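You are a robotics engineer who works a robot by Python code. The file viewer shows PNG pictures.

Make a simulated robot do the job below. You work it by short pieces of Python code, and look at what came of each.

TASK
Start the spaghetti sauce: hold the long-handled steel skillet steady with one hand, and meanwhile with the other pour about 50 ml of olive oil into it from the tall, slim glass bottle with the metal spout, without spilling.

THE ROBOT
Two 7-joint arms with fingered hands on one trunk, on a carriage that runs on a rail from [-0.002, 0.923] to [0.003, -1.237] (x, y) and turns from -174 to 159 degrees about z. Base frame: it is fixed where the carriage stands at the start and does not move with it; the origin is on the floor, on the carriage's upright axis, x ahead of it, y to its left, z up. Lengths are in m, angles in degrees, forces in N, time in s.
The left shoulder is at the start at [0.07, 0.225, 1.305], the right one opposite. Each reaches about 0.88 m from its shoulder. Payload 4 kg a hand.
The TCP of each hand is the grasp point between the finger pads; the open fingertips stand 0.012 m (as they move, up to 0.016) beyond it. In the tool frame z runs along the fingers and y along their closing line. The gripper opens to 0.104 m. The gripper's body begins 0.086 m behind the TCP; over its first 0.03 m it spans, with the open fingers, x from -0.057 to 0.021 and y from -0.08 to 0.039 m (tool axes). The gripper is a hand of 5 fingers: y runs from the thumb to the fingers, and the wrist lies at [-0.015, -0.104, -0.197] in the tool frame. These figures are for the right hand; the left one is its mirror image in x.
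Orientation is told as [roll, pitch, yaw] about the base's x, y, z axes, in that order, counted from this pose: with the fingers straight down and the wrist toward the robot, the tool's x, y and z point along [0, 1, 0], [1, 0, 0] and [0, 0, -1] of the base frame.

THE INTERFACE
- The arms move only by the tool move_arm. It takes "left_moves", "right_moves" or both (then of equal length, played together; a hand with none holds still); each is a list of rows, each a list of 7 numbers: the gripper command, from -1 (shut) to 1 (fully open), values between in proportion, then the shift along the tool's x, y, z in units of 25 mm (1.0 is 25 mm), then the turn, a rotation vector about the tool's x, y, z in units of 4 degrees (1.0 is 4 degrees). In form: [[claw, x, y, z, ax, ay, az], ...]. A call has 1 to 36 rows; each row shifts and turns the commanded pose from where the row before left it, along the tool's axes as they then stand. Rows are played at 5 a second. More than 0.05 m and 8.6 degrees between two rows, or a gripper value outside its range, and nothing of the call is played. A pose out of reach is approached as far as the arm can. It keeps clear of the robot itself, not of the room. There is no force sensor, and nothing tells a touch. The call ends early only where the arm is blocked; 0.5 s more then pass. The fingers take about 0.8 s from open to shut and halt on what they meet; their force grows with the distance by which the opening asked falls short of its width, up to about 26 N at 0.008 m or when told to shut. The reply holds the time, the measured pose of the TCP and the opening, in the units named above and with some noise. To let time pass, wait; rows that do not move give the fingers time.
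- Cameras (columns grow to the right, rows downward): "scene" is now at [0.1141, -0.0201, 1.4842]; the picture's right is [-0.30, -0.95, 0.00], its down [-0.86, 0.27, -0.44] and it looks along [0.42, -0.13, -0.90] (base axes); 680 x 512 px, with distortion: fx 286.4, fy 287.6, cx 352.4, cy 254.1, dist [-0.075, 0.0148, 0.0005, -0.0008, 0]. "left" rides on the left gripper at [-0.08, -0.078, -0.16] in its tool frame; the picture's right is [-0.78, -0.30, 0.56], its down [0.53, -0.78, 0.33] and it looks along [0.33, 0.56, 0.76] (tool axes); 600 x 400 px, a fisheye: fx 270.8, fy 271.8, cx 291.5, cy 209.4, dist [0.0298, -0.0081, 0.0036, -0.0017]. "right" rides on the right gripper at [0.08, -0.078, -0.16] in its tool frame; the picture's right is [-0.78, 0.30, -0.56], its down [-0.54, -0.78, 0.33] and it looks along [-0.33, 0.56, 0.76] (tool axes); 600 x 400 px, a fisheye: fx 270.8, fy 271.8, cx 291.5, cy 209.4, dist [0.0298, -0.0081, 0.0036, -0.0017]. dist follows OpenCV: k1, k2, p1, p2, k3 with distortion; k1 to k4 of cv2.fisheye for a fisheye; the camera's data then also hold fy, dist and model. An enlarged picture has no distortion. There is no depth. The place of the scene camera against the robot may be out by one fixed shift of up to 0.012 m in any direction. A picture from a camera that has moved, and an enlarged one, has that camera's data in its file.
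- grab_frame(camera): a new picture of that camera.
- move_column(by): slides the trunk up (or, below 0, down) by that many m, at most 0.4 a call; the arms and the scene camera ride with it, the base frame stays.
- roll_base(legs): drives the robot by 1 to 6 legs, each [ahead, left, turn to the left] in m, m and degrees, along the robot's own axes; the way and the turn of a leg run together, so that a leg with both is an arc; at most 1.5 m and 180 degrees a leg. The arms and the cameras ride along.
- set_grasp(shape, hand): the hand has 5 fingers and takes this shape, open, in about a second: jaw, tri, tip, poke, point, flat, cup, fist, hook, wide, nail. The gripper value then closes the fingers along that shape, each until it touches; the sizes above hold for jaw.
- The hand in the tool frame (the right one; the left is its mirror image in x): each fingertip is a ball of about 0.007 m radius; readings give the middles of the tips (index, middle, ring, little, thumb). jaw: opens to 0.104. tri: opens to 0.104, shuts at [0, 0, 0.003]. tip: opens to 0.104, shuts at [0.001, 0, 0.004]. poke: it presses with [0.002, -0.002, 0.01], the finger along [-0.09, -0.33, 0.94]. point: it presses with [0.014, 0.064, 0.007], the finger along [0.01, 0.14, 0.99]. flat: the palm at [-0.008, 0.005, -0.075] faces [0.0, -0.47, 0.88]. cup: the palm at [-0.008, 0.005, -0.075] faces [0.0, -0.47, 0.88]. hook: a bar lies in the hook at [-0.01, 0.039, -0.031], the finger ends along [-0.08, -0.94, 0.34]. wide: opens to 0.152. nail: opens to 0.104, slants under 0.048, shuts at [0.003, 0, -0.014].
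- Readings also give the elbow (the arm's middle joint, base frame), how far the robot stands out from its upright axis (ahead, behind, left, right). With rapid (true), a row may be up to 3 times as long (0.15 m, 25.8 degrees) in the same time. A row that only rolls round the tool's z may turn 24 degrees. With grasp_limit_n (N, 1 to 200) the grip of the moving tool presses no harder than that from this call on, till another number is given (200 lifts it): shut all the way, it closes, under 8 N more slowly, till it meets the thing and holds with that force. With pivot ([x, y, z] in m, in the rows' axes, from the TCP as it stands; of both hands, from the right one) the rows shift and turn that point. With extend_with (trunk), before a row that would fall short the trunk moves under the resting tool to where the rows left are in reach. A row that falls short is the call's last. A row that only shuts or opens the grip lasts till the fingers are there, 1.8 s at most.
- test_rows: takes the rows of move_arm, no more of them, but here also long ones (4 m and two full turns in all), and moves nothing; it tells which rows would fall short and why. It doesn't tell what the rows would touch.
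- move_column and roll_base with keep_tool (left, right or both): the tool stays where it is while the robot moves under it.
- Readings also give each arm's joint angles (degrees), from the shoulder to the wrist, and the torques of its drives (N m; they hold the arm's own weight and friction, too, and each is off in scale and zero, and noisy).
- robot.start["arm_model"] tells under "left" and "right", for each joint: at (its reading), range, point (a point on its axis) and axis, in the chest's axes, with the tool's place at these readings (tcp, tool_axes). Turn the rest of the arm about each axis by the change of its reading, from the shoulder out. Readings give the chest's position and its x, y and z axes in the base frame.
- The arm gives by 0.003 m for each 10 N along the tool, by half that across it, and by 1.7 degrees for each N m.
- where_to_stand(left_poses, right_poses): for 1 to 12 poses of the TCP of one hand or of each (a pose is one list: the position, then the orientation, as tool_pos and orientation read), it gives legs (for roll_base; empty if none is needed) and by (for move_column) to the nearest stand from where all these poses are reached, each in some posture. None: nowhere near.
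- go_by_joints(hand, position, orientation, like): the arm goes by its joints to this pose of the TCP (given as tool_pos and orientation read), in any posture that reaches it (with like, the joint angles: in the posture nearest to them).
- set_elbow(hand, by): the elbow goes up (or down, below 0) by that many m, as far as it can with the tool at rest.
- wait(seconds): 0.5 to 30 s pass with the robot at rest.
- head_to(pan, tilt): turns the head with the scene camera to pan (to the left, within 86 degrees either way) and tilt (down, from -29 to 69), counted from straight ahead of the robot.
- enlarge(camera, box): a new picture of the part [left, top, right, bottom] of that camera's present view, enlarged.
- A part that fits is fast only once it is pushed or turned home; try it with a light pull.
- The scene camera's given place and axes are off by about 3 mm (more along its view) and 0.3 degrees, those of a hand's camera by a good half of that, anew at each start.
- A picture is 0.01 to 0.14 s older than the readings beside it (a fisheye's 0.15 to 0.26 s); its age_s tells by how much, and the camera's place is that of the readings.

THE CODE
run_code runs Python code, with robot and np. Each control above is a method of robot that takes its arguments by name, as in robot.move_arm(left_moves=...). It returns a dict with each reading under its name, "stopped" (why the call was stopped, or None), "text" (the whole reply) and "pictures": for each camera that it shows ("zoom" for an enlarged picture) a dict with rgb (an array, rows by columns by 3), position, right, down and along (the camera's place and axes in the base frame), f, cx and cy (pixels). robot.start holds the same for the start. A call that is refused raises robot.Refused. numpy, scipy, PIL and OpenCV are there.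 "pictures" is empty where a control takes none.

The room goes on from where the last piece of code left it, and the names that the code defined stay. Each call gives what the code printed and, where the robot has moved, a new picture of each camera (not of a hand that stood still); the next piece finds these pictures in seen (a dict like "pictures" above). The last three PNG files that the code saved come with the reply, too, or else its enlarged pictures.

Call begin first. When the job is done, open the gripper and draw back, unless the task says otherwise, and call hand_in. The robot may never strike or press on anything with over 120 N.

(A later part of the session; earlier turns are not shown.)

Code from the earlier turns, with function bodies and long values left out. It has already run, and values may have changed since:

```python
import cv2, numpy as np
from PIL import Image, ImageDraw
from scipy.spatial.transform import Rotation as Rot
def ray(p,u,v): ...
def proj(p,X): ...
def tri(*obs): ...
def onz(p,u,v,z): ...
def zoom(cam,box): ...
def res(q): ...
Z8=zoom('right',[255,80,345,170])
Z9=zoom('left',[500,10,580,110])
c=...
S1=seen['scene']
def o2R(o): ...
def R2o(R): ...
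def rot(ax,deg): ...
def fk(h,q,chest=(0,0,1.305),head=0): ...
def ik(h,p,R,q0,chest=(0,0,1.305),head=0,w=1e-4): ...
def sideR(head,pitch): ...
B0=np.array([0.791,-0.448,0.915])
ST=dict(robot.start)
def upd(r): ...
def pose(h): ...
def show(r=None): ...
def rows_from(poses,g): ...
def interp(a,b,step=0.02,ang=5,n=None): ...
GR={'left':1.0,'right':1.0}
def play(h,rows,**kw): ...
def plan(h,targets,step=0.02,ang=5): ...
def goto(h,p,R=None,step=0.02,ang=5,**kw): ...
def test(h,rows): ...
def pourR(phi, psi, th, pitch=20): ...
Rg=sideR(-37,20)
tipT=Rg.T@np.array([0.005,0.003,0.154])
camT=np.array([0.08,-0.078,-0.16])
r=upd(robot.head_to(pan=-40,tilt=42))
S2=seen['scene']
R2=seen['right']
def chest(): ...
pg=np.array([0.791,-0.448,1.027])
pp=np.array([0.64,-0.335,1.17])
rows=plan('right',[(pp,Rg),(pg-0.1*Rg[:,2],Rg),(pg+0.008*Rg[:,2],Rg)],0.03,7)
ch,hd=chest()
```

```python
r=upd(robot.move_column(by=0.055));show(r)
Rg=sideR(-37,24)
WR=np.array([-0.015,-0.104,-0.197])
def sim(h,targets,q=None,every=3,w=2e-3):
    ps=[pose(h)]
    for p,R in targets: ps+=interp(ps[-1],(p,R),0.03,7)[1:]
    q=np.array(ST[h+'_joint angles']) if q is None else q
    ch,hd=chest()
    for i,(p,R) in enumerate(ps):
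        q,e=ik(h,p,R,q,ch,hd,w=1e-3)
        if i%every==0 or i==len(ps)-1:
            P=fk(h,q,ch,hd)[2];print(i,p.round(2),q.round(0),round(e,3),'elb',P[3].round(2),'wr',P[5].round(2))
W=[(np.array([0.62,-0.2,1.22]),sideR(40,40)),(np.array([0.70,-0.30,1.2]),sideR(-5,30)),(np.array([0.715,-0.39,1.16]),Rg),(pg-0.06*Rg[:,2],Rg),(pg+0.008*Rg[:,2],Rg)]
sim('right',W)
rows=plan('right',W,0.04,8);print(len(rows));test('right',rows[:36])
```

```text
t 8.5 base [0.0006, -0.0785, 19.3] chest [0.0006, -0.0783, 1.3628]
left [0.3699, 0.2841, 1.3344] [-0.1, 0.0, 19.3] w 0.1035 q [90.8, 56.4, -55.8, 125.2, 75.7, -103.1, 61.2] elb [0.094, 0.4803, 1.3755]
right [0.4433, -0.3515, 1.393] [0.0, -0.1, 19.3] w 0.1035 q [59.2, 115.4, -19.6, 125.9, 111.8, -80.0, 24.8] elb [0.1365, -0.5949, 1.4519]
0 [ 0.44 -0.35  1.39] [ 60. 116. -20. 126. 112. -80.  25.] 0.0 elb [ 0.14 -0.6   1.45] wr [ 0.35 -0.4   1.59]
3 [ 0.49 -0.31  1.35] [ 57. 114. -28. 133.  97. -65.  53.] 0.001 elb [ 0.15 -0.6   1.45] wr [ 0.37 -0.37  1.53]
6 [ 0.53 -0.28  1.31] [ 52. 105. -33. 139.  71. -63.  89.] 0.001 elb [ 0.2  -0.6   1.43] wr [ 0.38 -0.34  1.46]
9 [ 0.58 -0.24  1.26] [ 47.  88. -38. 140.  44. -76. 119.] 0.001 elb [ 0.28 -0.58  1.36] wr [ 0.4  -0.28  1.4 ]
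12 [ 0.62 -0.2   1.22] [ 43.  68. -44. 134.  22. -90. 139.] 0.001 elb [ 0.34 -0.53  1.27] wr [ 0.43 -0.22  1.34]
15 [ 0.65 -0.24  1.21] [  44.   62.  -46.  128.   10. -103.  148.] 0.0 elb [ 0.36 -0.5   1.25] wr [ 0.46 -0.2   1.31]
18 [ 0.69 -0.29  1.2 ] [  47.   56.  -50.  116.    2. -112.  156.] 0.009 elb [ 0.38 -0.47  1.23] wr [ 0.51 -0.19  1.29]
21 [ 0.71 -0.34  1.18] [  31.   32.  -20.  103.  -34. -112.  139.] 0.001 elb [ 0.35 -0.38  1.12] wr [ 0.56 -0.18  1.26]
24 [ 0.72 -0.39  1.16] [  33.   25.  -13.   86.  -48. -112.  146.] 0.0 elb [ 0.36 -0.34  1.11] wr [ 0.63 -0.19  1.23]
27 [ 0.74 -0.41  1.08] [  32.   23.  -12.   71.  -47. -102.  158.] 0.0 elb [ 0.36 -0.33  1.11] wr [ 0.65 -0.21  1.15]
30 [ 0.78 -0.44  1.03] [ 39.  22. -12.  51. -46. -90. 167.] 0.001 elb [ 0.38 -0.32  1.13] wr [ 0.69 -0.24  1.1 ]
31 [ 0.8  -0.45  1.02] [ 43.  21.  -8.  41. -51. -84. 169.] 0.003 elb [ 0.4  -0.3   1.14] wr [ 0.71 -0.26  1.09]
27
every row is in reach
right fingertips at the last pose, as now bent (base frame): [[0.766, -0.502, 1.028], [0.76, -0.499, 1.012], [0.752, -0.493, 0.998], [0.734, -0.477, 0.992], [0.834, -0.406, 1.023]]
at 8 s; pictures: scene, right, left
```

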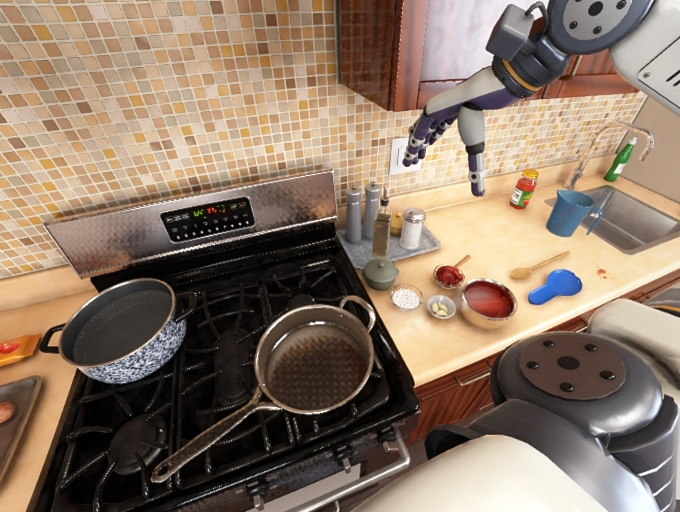

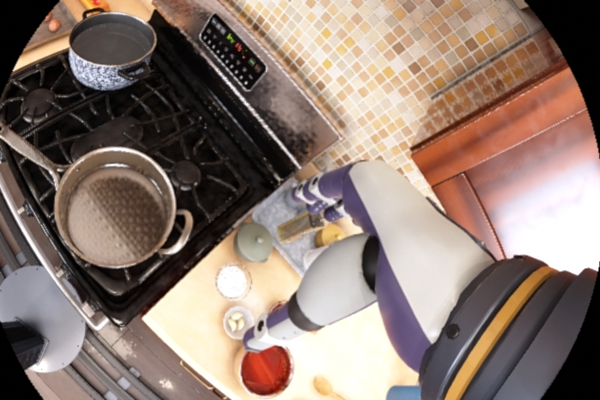

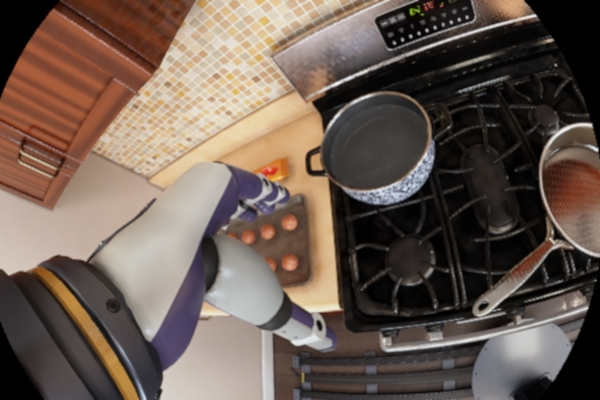

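```python
r=play('right',plan('right',W[:1],0.03,6));show(r)
r=play('right',plan('right',[(np.array([0.68,-0.30,1.19]),sideR(-10,30))],0.03,5));show(r)
```

```text
t 11.9 base [0.0006, -0.0785, 19.3] chest [0.0006, -0.0784, 1.3628]
left [0.37, 0.2838, 1.3349] [-0.1, 0.0, 19.3] w 0.1035 q [90.8, 56.3, -55.8, 125.1, 75.7, -103.1, 61.2] elb [0.094, 0.4803, 1.3755]
right [0.6178, -0.1997, 1.2209] [50.1, -0.1, -49.9] w 0.1035 q [38.7, 66.1, -38.1, 134.7, 20.5, -91.0, 136.3] elb [0.3393, -0.5225, 1.258]
t 14.6 base [0.0006, -0.0786, 19.3] chest [0.001, -0.0782, 1.3644]
left [0.3704, 0.284, 1.3348] [-0.1, 0.0, 19.3] w 0.1035 q [90.6, 56.4, -55.8, 125.3, 75.6, -103.0, 61.3] elb [0.0897, 0.4804, 1.3785]
right [0.6817, -0.3005, 1.1887] [60.0, 0.0, -100.1] w 0.1035 q [29.8, 34.4, -23.5, 110.9, -27.7, -115.1, 137.5] elb [0.3501, -0.3904, 1.1269]
at 15 s; pictures: scene, right
```

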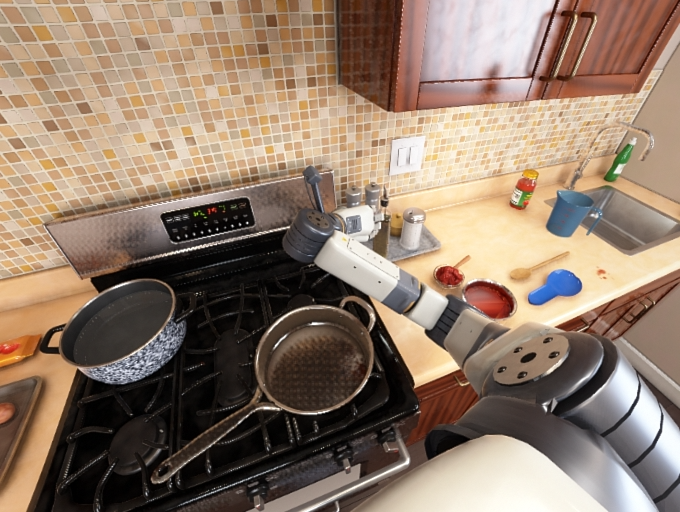

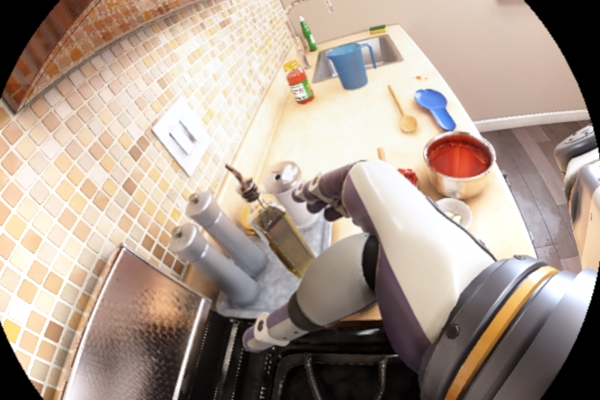

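```python
ZA=zoom('right',[200,150,340,290])
r=play('right',plan('right',[(pg-0.075*Rg[:,2]+[0,0,0.03],Rg)],0.015,3));show(r)
p=r['pictures']['right'];uv=proj(p,[B0+[0,0,0.0],B0+[0,0,0.265]]);print(uv)
c=uv.mean(0);hw=np.abs(uv[0]-uv[1]).max()/2+25
ZB=zoom('right',[c[0]-hw,c[1]-hw,c[0]+hw,c[1]+hw])
```

```text
t 17.2 base [0.0006, -0.0786, 19.3] chest [0.001, -0.0783, 1.3641]
left [0.3703, 0.2839, 1.3348] [-0.1, 0.0, 19.3] w 0.1035 q [90.7, 56.4, -55.8, 125.2, 75.6, -103.0, 61.3] elb [0.0897, 0.4804, 1.3785]
right [0.7371, -0.4079, 1.0874] [66.0, -0.1, -127.0] w 0.1035 q [31.1, 16.8, -2.8, 72.9, -56.0, -97.7, 152.8] elb [0.3476, -0.3002, 1.0965]
Traceback (most recent call last):
  File "code11", line 4, in <module>
    p=r['pictures']['right'];uv=proj(p,[B0+[0,0,0.0],B0+[0,0,0.265]]);print(uv)
      ~~~~~~~~~~~~~^^^^^^^^^
KeyError: 'right'
at 17 s; pictures: scene, right, 030_zoom.png
```

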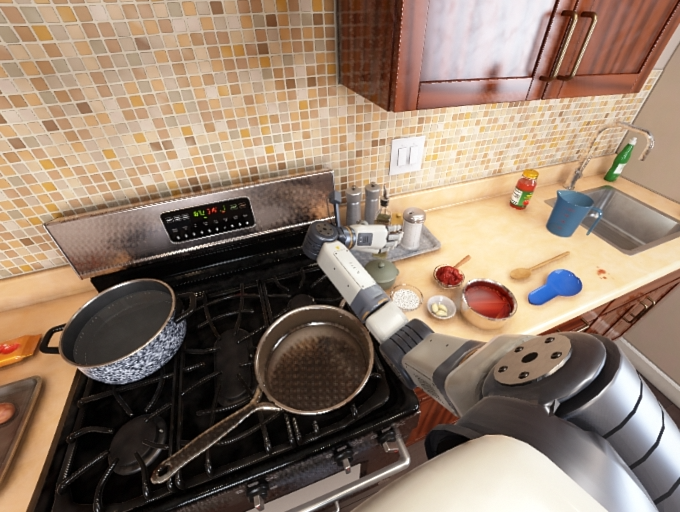

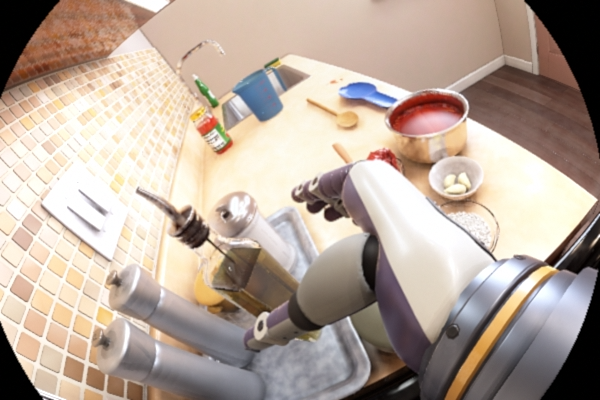

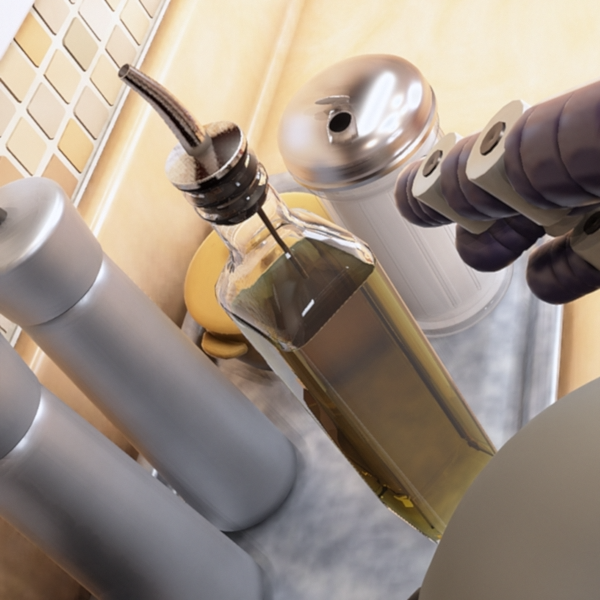

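```python
RB=seen['right']
ZB=zoom('right',[170,200,290,320])
ZB2=zoom('right',[120,160,230,270])
def overlay(p,segs,name,pts=(),scale=1.5):
    im=Image.fromarray(p['rgb']);im=im.resize((int(im.width*scale),int(im.height*scale)),Image.LANCZOS);d=ImageDraw.Draw(im)
    for a,b in segs:
        uv=(proj(p,np.linspace(a,b,8))+0.5)*scale-0.5;d.line([tuple(x) for x in uv],fill=(0,255,255),width=1)
    for X in pts:
        u,v=(proj(p,X)[0]+0.5)*scale-0.5;d.ellipse([u-3,v-3,u+3,v+3],outline=(255,0,255))
    im.save(name)
print('tip',tri((ZA,124,71),(Z8,456,139),(Z9,477,181)))
print('tip R only',tri((ZA,124,71),(Z8,456,139)))
```

```text
tip (array([ 0.7927, -0.444 ,  1.183 ]), array([0.0022, 0.0009, 0.0019]))
tip R only (array([ 0.7893, -0.443 ,  1.185 ]), array([0.0009, 0.0009]))
at 17 s; pictures: 033_zoom.png, 034_zoom.png
```

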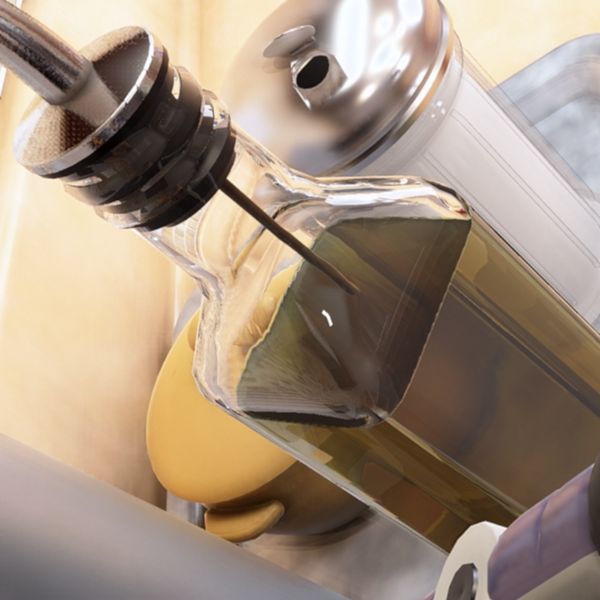

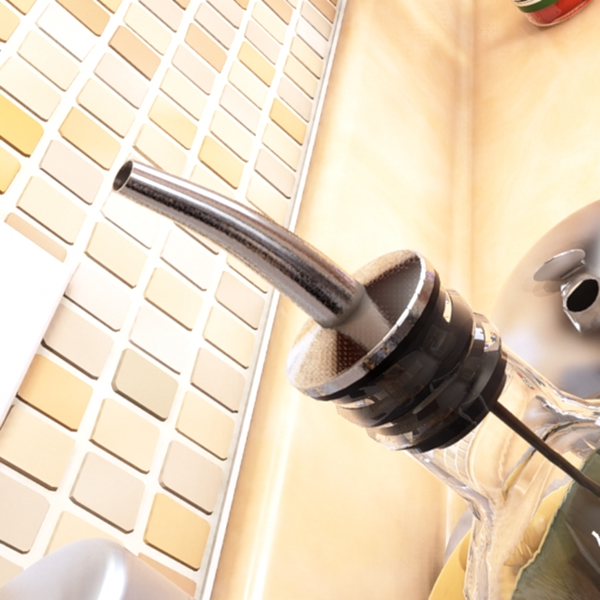

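```python
print('FL',tri((ZB,388,417),(ZA,297,348),(Z8,226,290)))
print('FR',tri((ZB,471,220),(ZA,376,264),(Z8,272,377)))
print('FL',tri((ZB,388,417),(ZA,297,348)),'FR',tri((ZB,471,220),(ZA,376,264)))
print('BL',tri((ZB,243,417),(ZA,228,313)))
print('tip',tri((ZB2,122,176),(ZA,124,71),(Z8,456,139)),tri((ZB2,122,176),(ZA,124,71)))
print('cap',tri((ZB2,358,321),(ZA,205,153),(Z8,390,222)),tri((ZB2,358,321),(ZA,205,153)))
print('vent end',tri((ZB,356,292),(ZA,307,276)))
def box(c,yaw,w,z0,z1,lv=()):
    f=np.array([np.cos(np.radians(yaw)),np.sin(np.radians(yaw)),0]);s=np.array([-f[1],f[0],0]);c=np.array([c[0],c[1],0])
    K=[c+w*(a*f+b*s) for a,b in((-1,1),(-1,-1),(1,-1),(1,1))];segs=[]
    for i in range(4):
        segs.append((K[i]+[0,0,z0],K[i]+[0,0,z1]))
        for z in (z0,z1,*lv): segs.append((K[i]+[0,0,z],K[(i+1)%4]+[0,0,z]))
    return segs
sg=box((0.788,-0.447),-37,0.0225,0.917,1.068)
overlay(ZA,sg,'a.png');overlay(ZB,sg,'b.png');overlay(Z8,sg,'c.png')
```

```text
FL (array([ 0.7851, -0.4195,  1.0707]), array([0.0011, 0.0019, 0.0014]))
FR (array([ 0.7597, -0.4522,  1.0716]), array([0.0014, 0.0021, 0.001 ]))
FL (array([ 0.7964, -0.4345,  1.0542]), array([0.0007, 0.0007])) FR (array([ 0.7664, -0.4654,  1.0593]), array([0.0007, 0.0007]))
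BL (array([ 0.8358, -0.4607,  1.0502]), array([0.0011, 0.0011]))
tip (array([ 0.7923, -0.4441,  1.1832]), array([0.0014, 0.0019, 0.001 ])) (array([ 0.7974, -0.4515,  1.1805]), array([0.0009, 0.0009]))
cap (array([ 0.7891, -0.448 ,  1.1422]), array([0.0014, 0.0021, 0.0014])) (array([ 0.7968, -0.4595,  1.1357]), array([0.0005, 0.0005]))
vent end (array([ 0.7978, -0.4675,  1.0573]), array([0.0005, 0.0005]))
at 17 s; pictures: a.png, b.png, c.png
```

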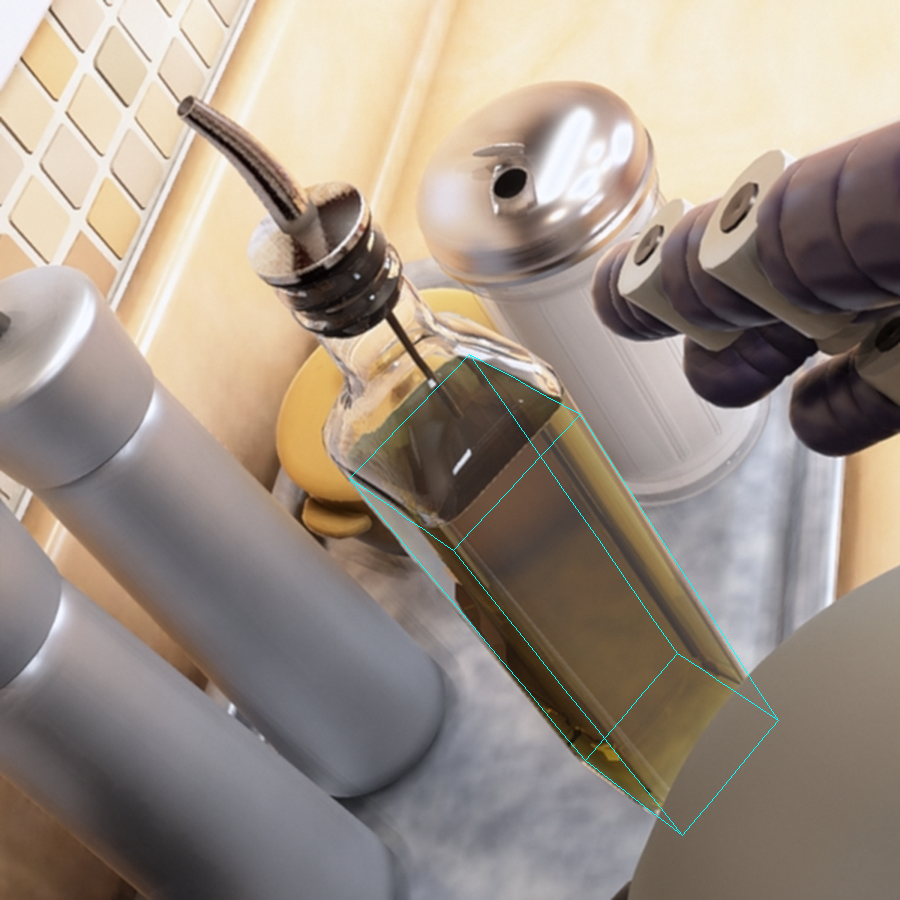

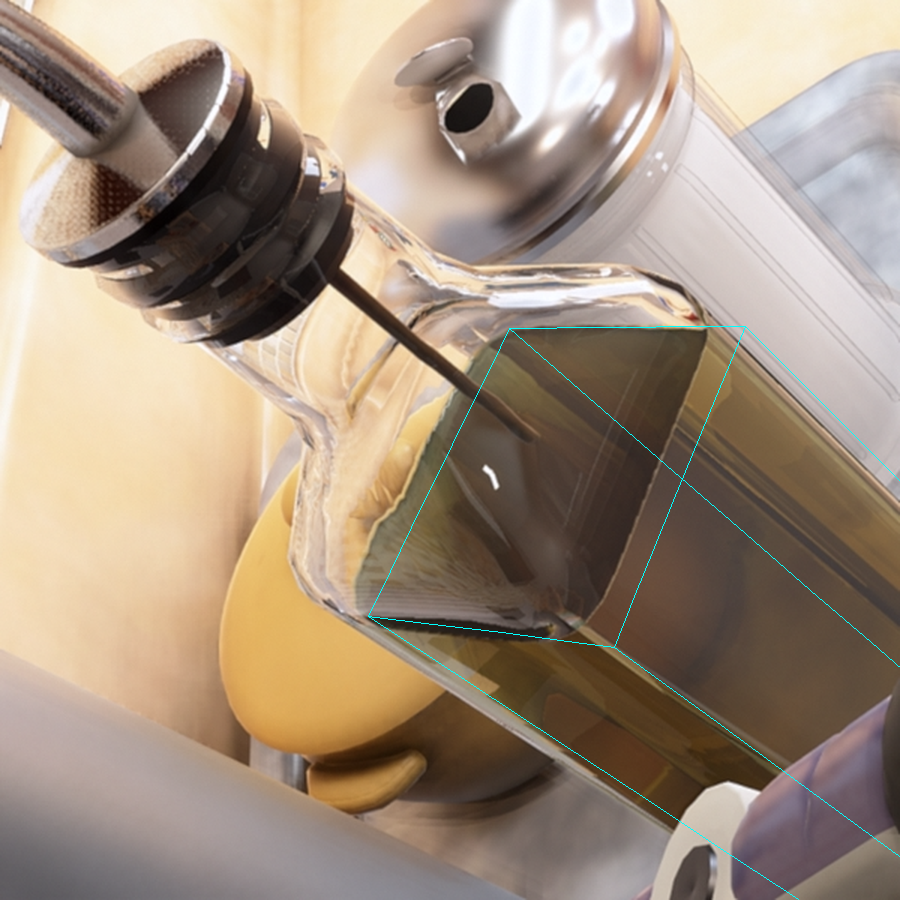

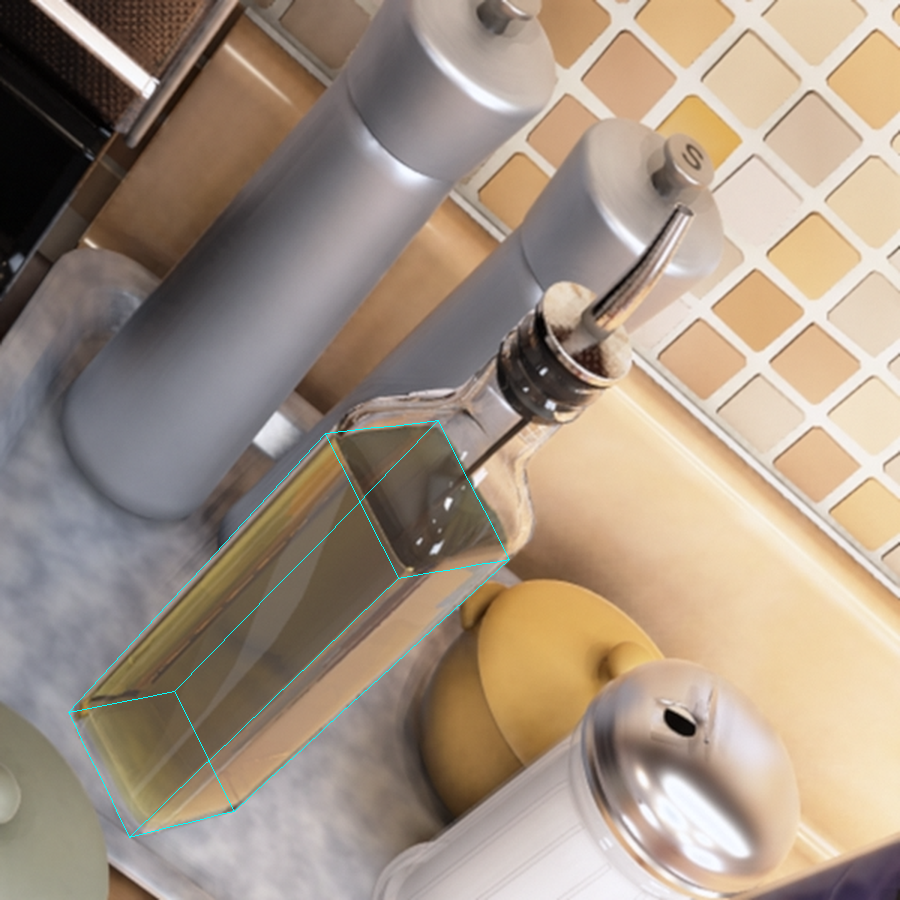

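```python
BC=np.array([0.790,-0.447]);BY=-38.5
Rg=sideR(BY,24);fw=np.array([np.cos(np.radians(BY)),np.sin(np.radians(BY)),0])
pg=np.array([*BC,1.028])+0.006*fw
r=upd(robot.set_elbow(hand='right',by=0.04));show(r)
rows=plan('right',[(pg-0.045*Rg[:,2]+[0,0,0.008],Rg),(pg,Rg)],0.01,3);test('right',rows)
r=goto('right',pg-0.045*Rg[:,2]+[0,0,0.008],Rg,0.01,3);show(r)
ZC=zoom('right',[150,130,370,350])
ZL=zoom('scene',[290,170,440,330])
```

```text
t 18.4 base [0.0006, -0.0785, 19.3] chest [0.0008, -0.0786, 1.364]
left [0.3701, 0.2836, 1.3347] [-0.1, 0.0, 19.3] w 0.1035 q [90.7, 56.4, -55.8, 125.2, 75.6, -103.0, 61.3] elb [0.0897, 0.4804, 1.3785]
right [0.7376, -0.4078, 1.0871] [66.0, -0.2, -127.0] w 0.1035 q [35.6, 31.8, -27.1, 72.6, -31.5, -109.1, 165.1] elb [0.3721, -0.3712, 1.1362]
every row is in reach
right fingertips at the last pose, as now bent (base frame): [[0.762, -0.498, 1.032], [0.756, -0.495, 1.016], [0.748, -0.488, 1.002], [0.731, -0.472, 0.997], [0.832, -0.404, 1.027]]
t 19.7 base [0.0006, -0.0786, 19.3] chest [0.001, -0.0781, 1.3641]
left [0.3704, 0.284, 1.3347] [-0.1, 0.0, 19.3] w 0.1035 q [90.7, 56.4, -55.8, 125.2, 75.6, -103.0, 61.3] elb [0.0897, 0.4804, 1.3785]
right [0.7613, -0.4241, 1.0548] [65.9, 0.3, -128.7] w 0.1035 q [37.2, 25.2, -18.5, 59.5, -39.9, -99.3, 166.3] elb [0.3789, -0.3346, 1.1271]
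at 20 s; pictures: scene, right, 038_zoom.png, 039_zoom.png
```

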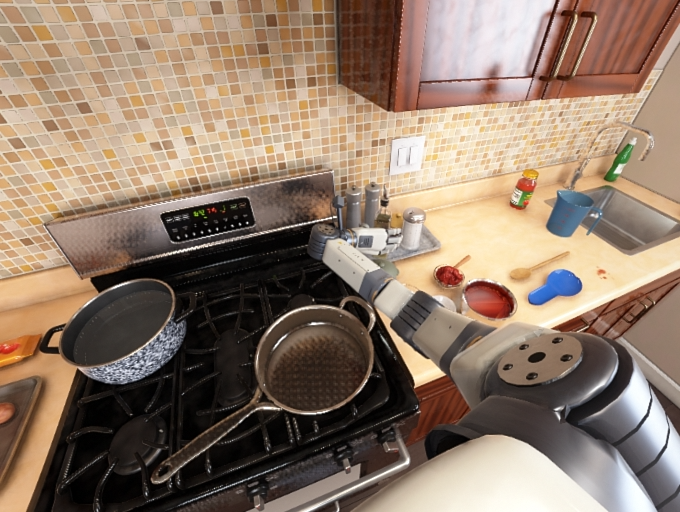

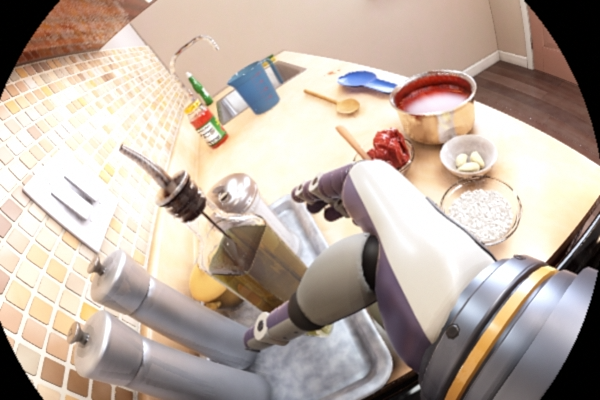

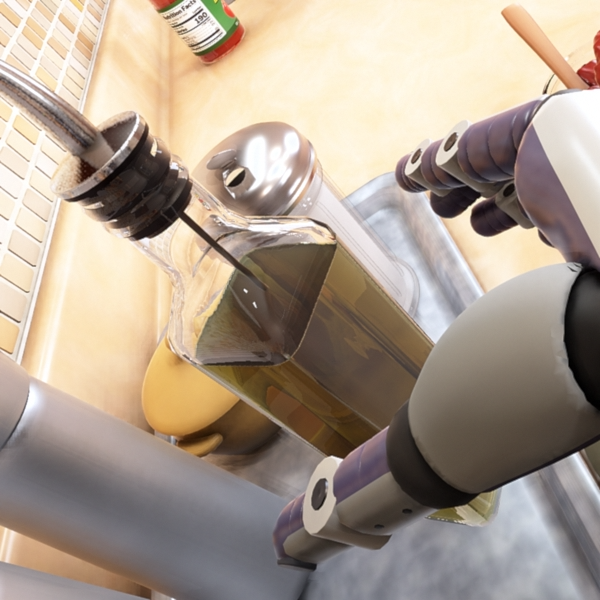

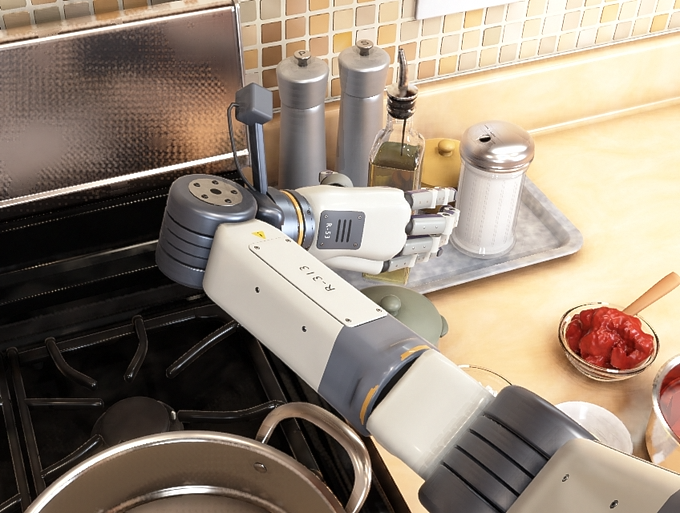

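```python
r=goto('right',pg,Rg,0.008,3);show(r)
ZD=zoom('right',[130,100,350,320])
print('FL',tri((ZB,388,417),(ZA,297,348),(ZC,292,355)),'FR',tri((ZB,471,220),(ZA,376,264),(ZC,335,244)))
sg=box(BC,BY,0.023,0.917,1.069)
overlay(ZD,sg,'a.png')
ZL=zoom('scene',[330,170,430,290])
```

```text
t 21.7 base [0.0006, -0.0785, 19.3] chest [-0.0003, -0.0788, 1.3644]
left [0.37, 0.2839, 1.3349] [-0.1, 0.0, 19.3] w 0.1035 q [90.8, 56.4, -55.8, 125.1, 75.7, -103.1, 61.2] elb [0.0911, 0.4842, 1.3748]
right [0.7934, -0.4515, 1.0288] [66.0, 0.0, -128.6] w 0.1035 q [43.7, 22.6, -15.4, 41.4, -44.2, -88.1, 170.9] elb [0.3981, -0.3087, 1.1487]
FL (array([ 0.7887, -0.4248,  1.0656]), array([0.0013, 0.001 , 0.0007])) FR (array([ 0.7653, -0.4636,  1.0612]), array([0.0008, 0.0007, 0.0002]))
at 22 s; pictures: scene, right, a.png
```

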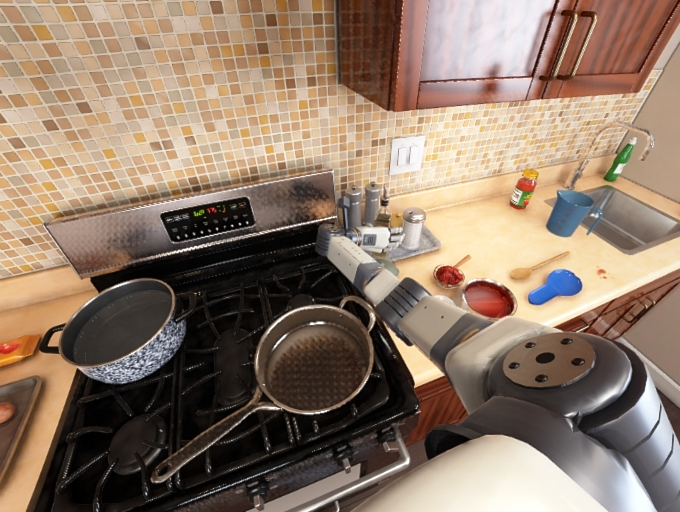

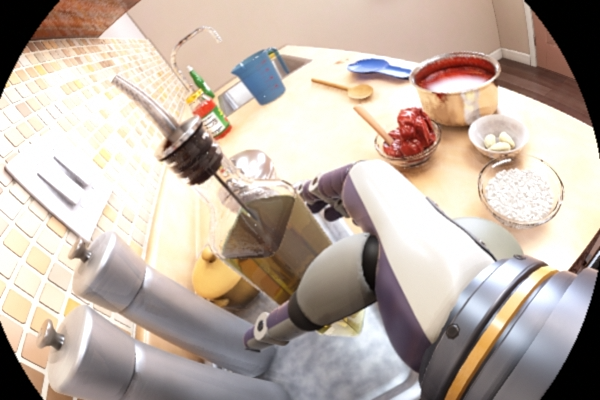

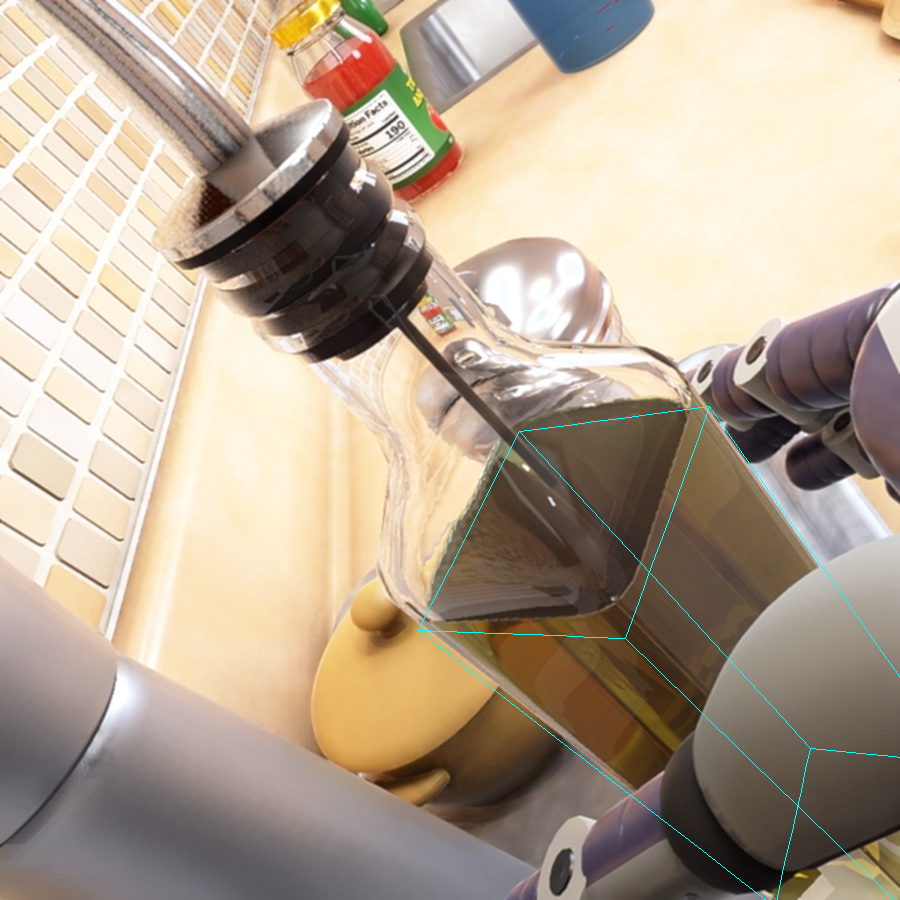

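```python
def grip(h,gs,**kw):
    GR[h]=float(gs[-1]);return play(h,[[float(g),0,0,0,0,0,0] for g in gs],**kw)
r=grip('right',[0.7,0.4,0.2,0.1,0.0,-0.07,-0.14,-0.22,-0.3,-0.5,-1,-1]);show(r);print(ST['right_fingertips'],ST['right_joint torques'])
PG=pose('right');QG=list(ST['right_joint angles']);BASEG=(list(ST['robot x, y, heading']),list(ST['chest position']))
ZE=zoom('right',[130,100,350,320])
overlay(ZE,sg,'a.png')
```

```text
t 25.9 base [0.0006, -0.0785, 19.3] chest [-0.0, -0.0788, 1.3644]
left [0.3702, 0.2839, 1.3348] [-0.1, 0.0, 19.3] w 0.1035 q [90.8, 56.4, -55.8, 125.1, 75.7, -103.1, 61.2] elb [0.0911, 0.4842, 1.3748]
right [0.7938, -0.4513, 1.0284] [65.9, -0.3, -128.5] w 0.0404 q [43.8, 22.5, -15.5, 41.1, -44.3, -88.0, 170.9] elb [0.4005, -0.3099, 1.1507]
[[0.0063, 0.0301, 0.0039], [-0.0117, 0.0317, 0.0028], [-0.0279, 0.0319, 0.0001], [-0.0427, 0.0287, -0.0117], [0.0001, -0.0277, 0.0029]] [16.81, 5.05, 1.45, 5.66, -1.03, -0.12, 0.09]
at 26 s; pictures: scene, right, a.png
```

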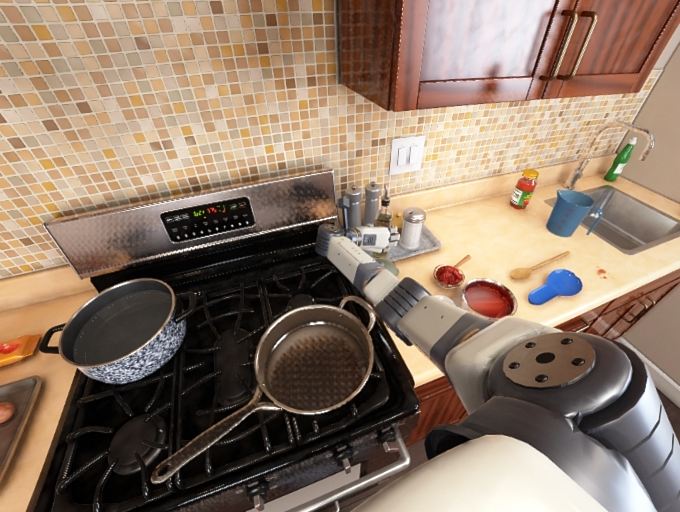

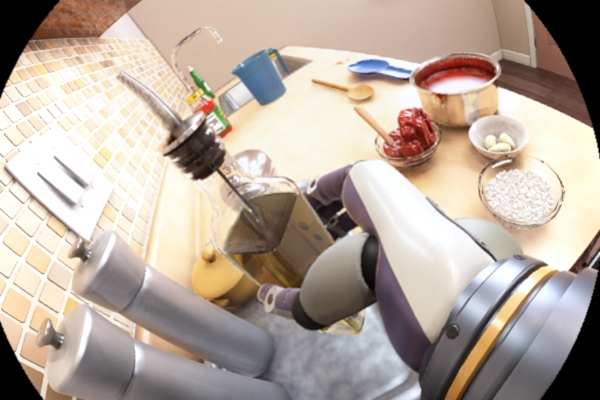

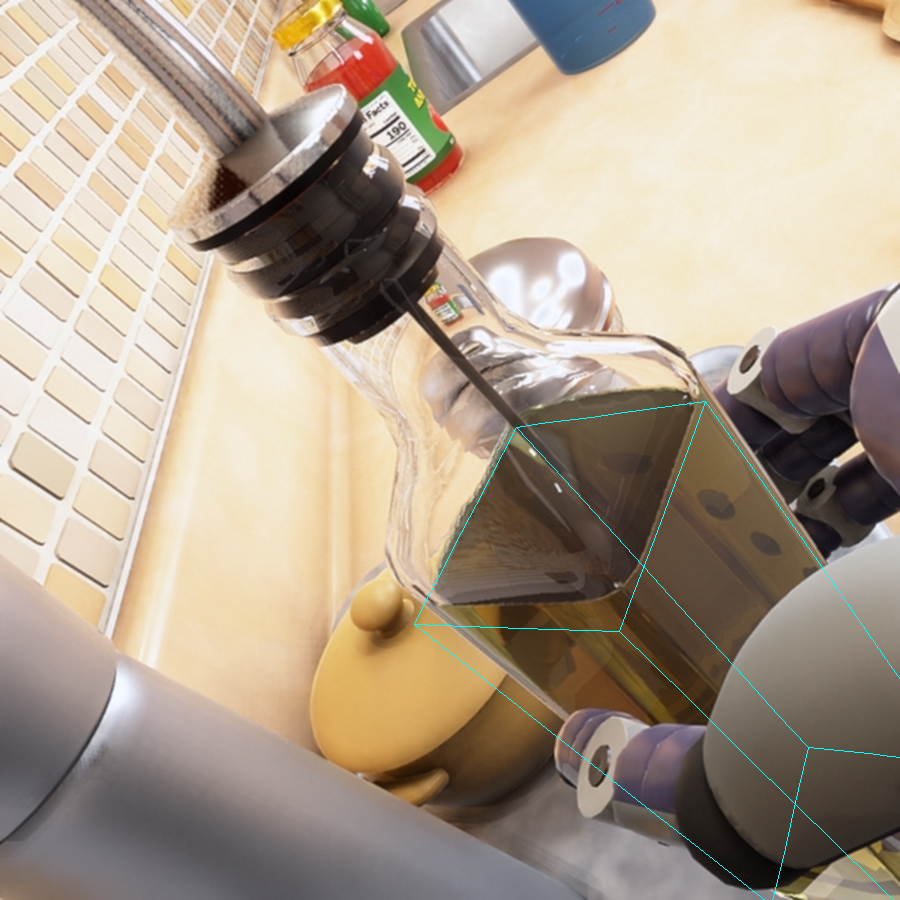

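```python
p0,Ra=PG
W=[(p0+[0,0,0.025],Ra),(p0+[-0.005,0.003,0.07],rot([0,0,1],8)@Ra),(p0+[-0.02,0.03,0.13],rot([0,0,1],25)@Ra),(np.array([0.68,-0.33,1.17]),rot([0,0,1],60)@Ra)]
test('right',plan('right',W,0.02,5))
r=goto('right',*W[0],0.005,2);show(r);print(ST['right_fingertips'],ST['right_joint torques'])
ZF=zoom('right',[130,100,350,320])
```

```text
every row is in reach
right fingertips at the last pose, as now bent (base frame): [[0.697, -0.355, 1.174], [0.691, -0.359, 1.158], [0.681, -0.364, 1.144], [0.664, -0.366, 1.135], [0.673, -0.303, 1.168]]
t 28.1 base [0.0006, -0.0785, 19.3] chest [0.0013, -0.0804, 1.3641]
left [0.3707, 0.2822, 1.3354] [-0.1, 0.0, 19.3] w 0.1035 q [90.8, 56.4, -55.8, 125.1, 75.7, -103.1, 61.2] elb [0.0911, 0.4842, 1.3748]
right [0.7949, -0.45, 1.051] [65.8, -0.1, -128.6] w 0.0399 q [43.4, 23.4, -14.8, 46.0, -44.0, -90.5, 167.4] elb [0.401, -0.3156, 1.1477]
[[0.0063, 0.0301, 0.0039], [-0.0117, 0.0317, 0.0028], [-0.0278, 0.0311, 0.0005], [-0.0431, 0.025, -0.0119], [-0.0012, -0.0266, 0.0031]] [19.25, 6.79, 1.44, 7.58, -2.17, -0.12, 0.08]
at 28 s; pictures: scene, right, 050_zoom.png
```

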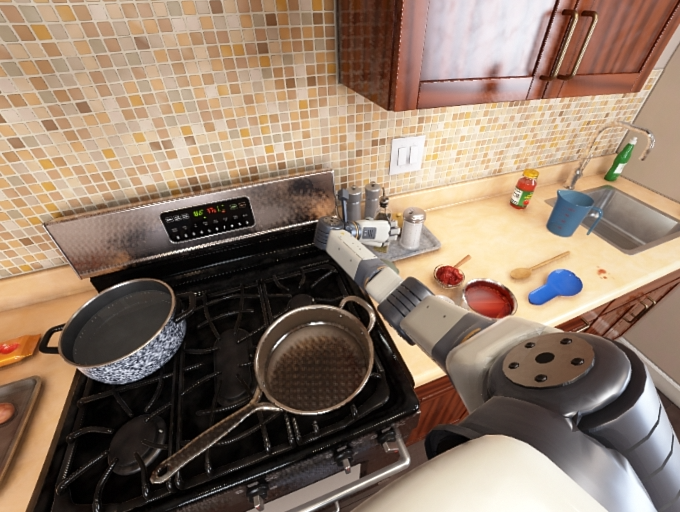

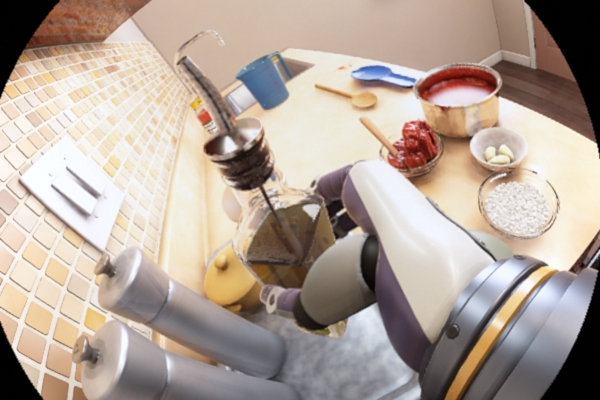

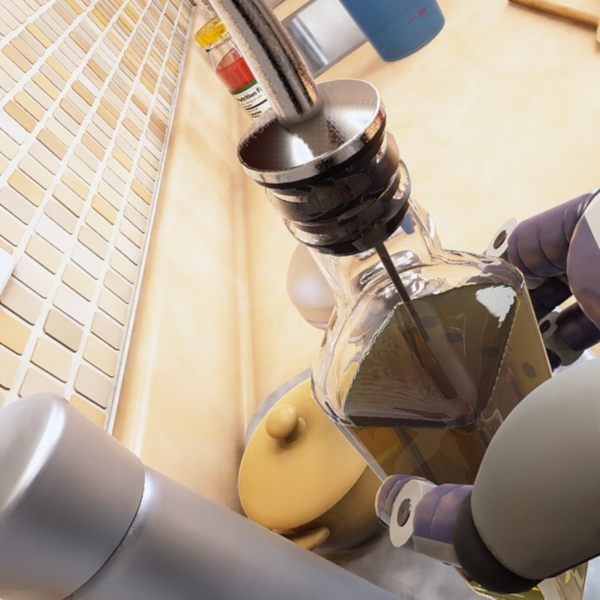

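```python
RF=seen['right']
ZS=zoom('scene',[345,175,425,275])
ZT=zoom('right',[150,30,290,170])
ZU=zoom('right',[250,230,390,370])
```

```text
at 28 s; pictures: 052_zoom.png, 053_zoom.png, 054_zoom.png
```

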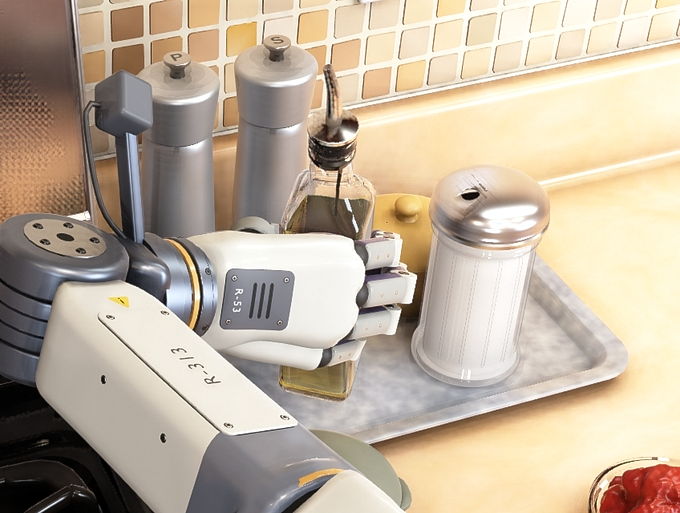

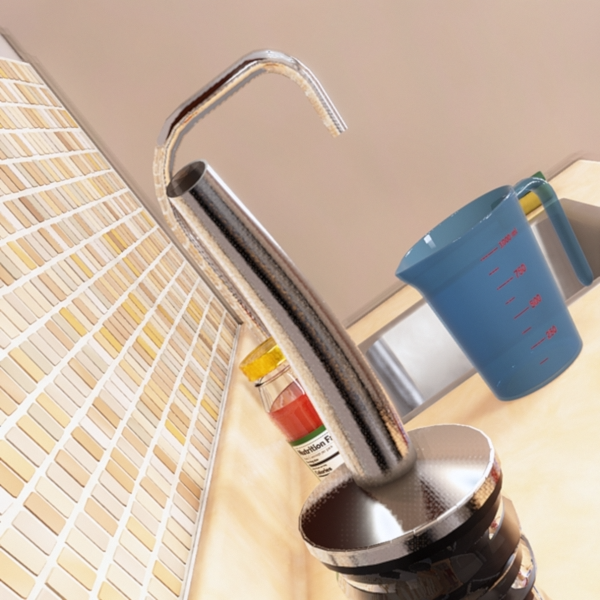

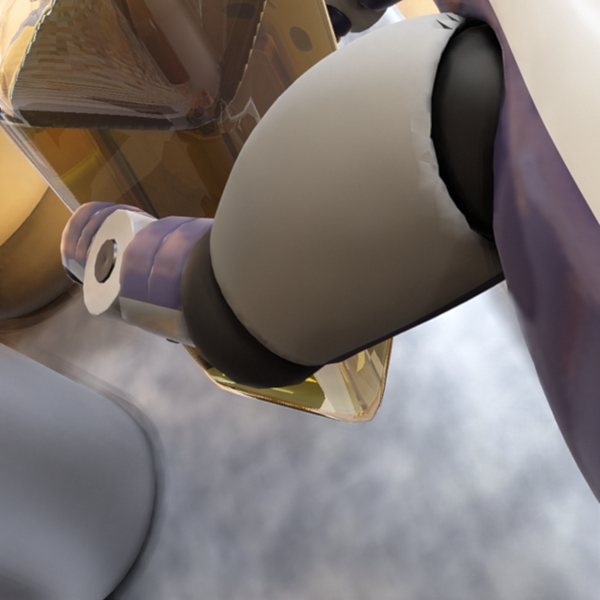

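```python
tip=tri((ZS,328,67),(ZT,187,179));cap=tri((ZS,333,127),(ZT,400,492));print(tip,cap)
b=tri((ZS,279,388),(ZU,365,420));print('base FL',b)
p,R=pose('right')
for n,X in(('tip',tip[0]),('cap',cap[0]),('b',b[0])): print(n,X-p,R.T@(X-p))
p0,Ra=PG
for n,X in(('tip0',np.array([0.793,-0.445,1.183])),('cap0',np.array([0.790,-0.448,1.141])),('b0',np.array([0.786,-0.418,0.917]))): print(n,X-p0,Ra.T@(X-p0))
```

```text
(array([ 0.7626, -0.4228,  1.1883]), array([0.003, 0.003])) (array([ 0.7664, -0.432 ,  1.1477]), array([0.0032, 0.0032]))
base FL (array([ 0.8092, -0.4327,  0.916 ]), array([0.0024, 0.0024]))
tip [-0.0323  0.0272  0.1373] [ 0.1079 -0.0009 -0.0948]
cap [-0.0285  0.018   0.0967] [ 0.0744  0.0038 -0.0702]
b [ 0.0143  0.0173 -0.135 ] [-0.1229 -0.0227  0.0556]
tip0 [-0.0008  0.0063  0.1546] [ 0.1393 -0.0036 -0.0673]
cap0 [-0.0038  0.0033  0.1126] [ 0.1007  0.0004 -0.0506]
b0 [-0.0078  0.0333 -0.1114] [-0.1125 -0.0218  0.0209]
at 28 s; pictures: none, as the robot has not moved
```

```python
def flow(A,B,box):
    a=cv2.cvtColor(A['rgb'],cv2.COLOR_RGB2GRAY);b=cv2.cvtColor(B['rgb'],cv2.COLOR_RGB2GRAY)
    l,t,r_,bt=box;m=cv2.matchTemplate(b,a[t:bt,l:r_],cv2.TM_CCOEFF_NORMED);_,mx,_,loc=cv2.minMaxLoc(m)
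    return loc[0]-l,loc[1]-t,round(mx,2)
r=upd(robot.wait(seconds=1.5));print(ST['right_fingertips'],ST['right_joint torques'],ST['right_gripper_width'])
Za=zoom('right',[130,100,350,320]);print(flow(ZF,Za,(250,100,400,240)))
r=play('right',rows_from(interp(pose('right'),(pose('right')[0]+[0,0,0.004],pose('right')[1]),n=2),-1));show(r);print(ST['right_fingertips'],ST['right_joint torques'])
Zb=zoom('right',[130,100,350,320]);print(flow(ZF,Zb,(250,100,400,240)))
ZS2=zoom('scene',[345,175,425,275])
```

```text
[[0.0058, 0.0315, 0.0033], [-0.0117, 0.0317, 0.0028], [-0.0278, 0.0311, 0.0005], [-0.0433, 0.0259, -0.0115], [-0.0001, -0.0275, 0.0033]] [19.7, 6.6, 1.56, 7.26, -2.17, -0.06, 0.12] 0.0397
(2, -6, 0.98)
t 30.4 base [0.0006, -0.0785, 19.3] chest [0.0013, -0.0804, 1.3641]
left [0.3707, 0.2821, 1.3353] [-0.1, 0.0, 19.3] w 0.1035 q [90.8, 56.4, -55.8, 125.1, 75.7, -103.1, 61.2] elb [0.0911, 0.4842, 1.3748]
right [0.7949, -0.4501, 1.0562] [65.8, -0.1, -128.6] w 0.0397 q [43.4, 23.6, -14.6, 46.9, -43.9, -90.9, 166.6] elb [0.4037, -0.3164, 1.1481]
[[0.0058, 0.0315, 0.0033], [-0.0117, 0.0317, 0.0028], [-0.0278, 0.0311, 0.0005], [-0.0433, 0.0259, -0.0115], [-0.0001, -0.0275, 0.0033]] [19.02, 6.92, 1.38, 7.49, -2.14, -0.11, 0.13]
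(3, -6, 0.98)
at 30 s; pictures: scene, right, 056_zoom.png, 058_zoom.png, 059_zoom.png
```

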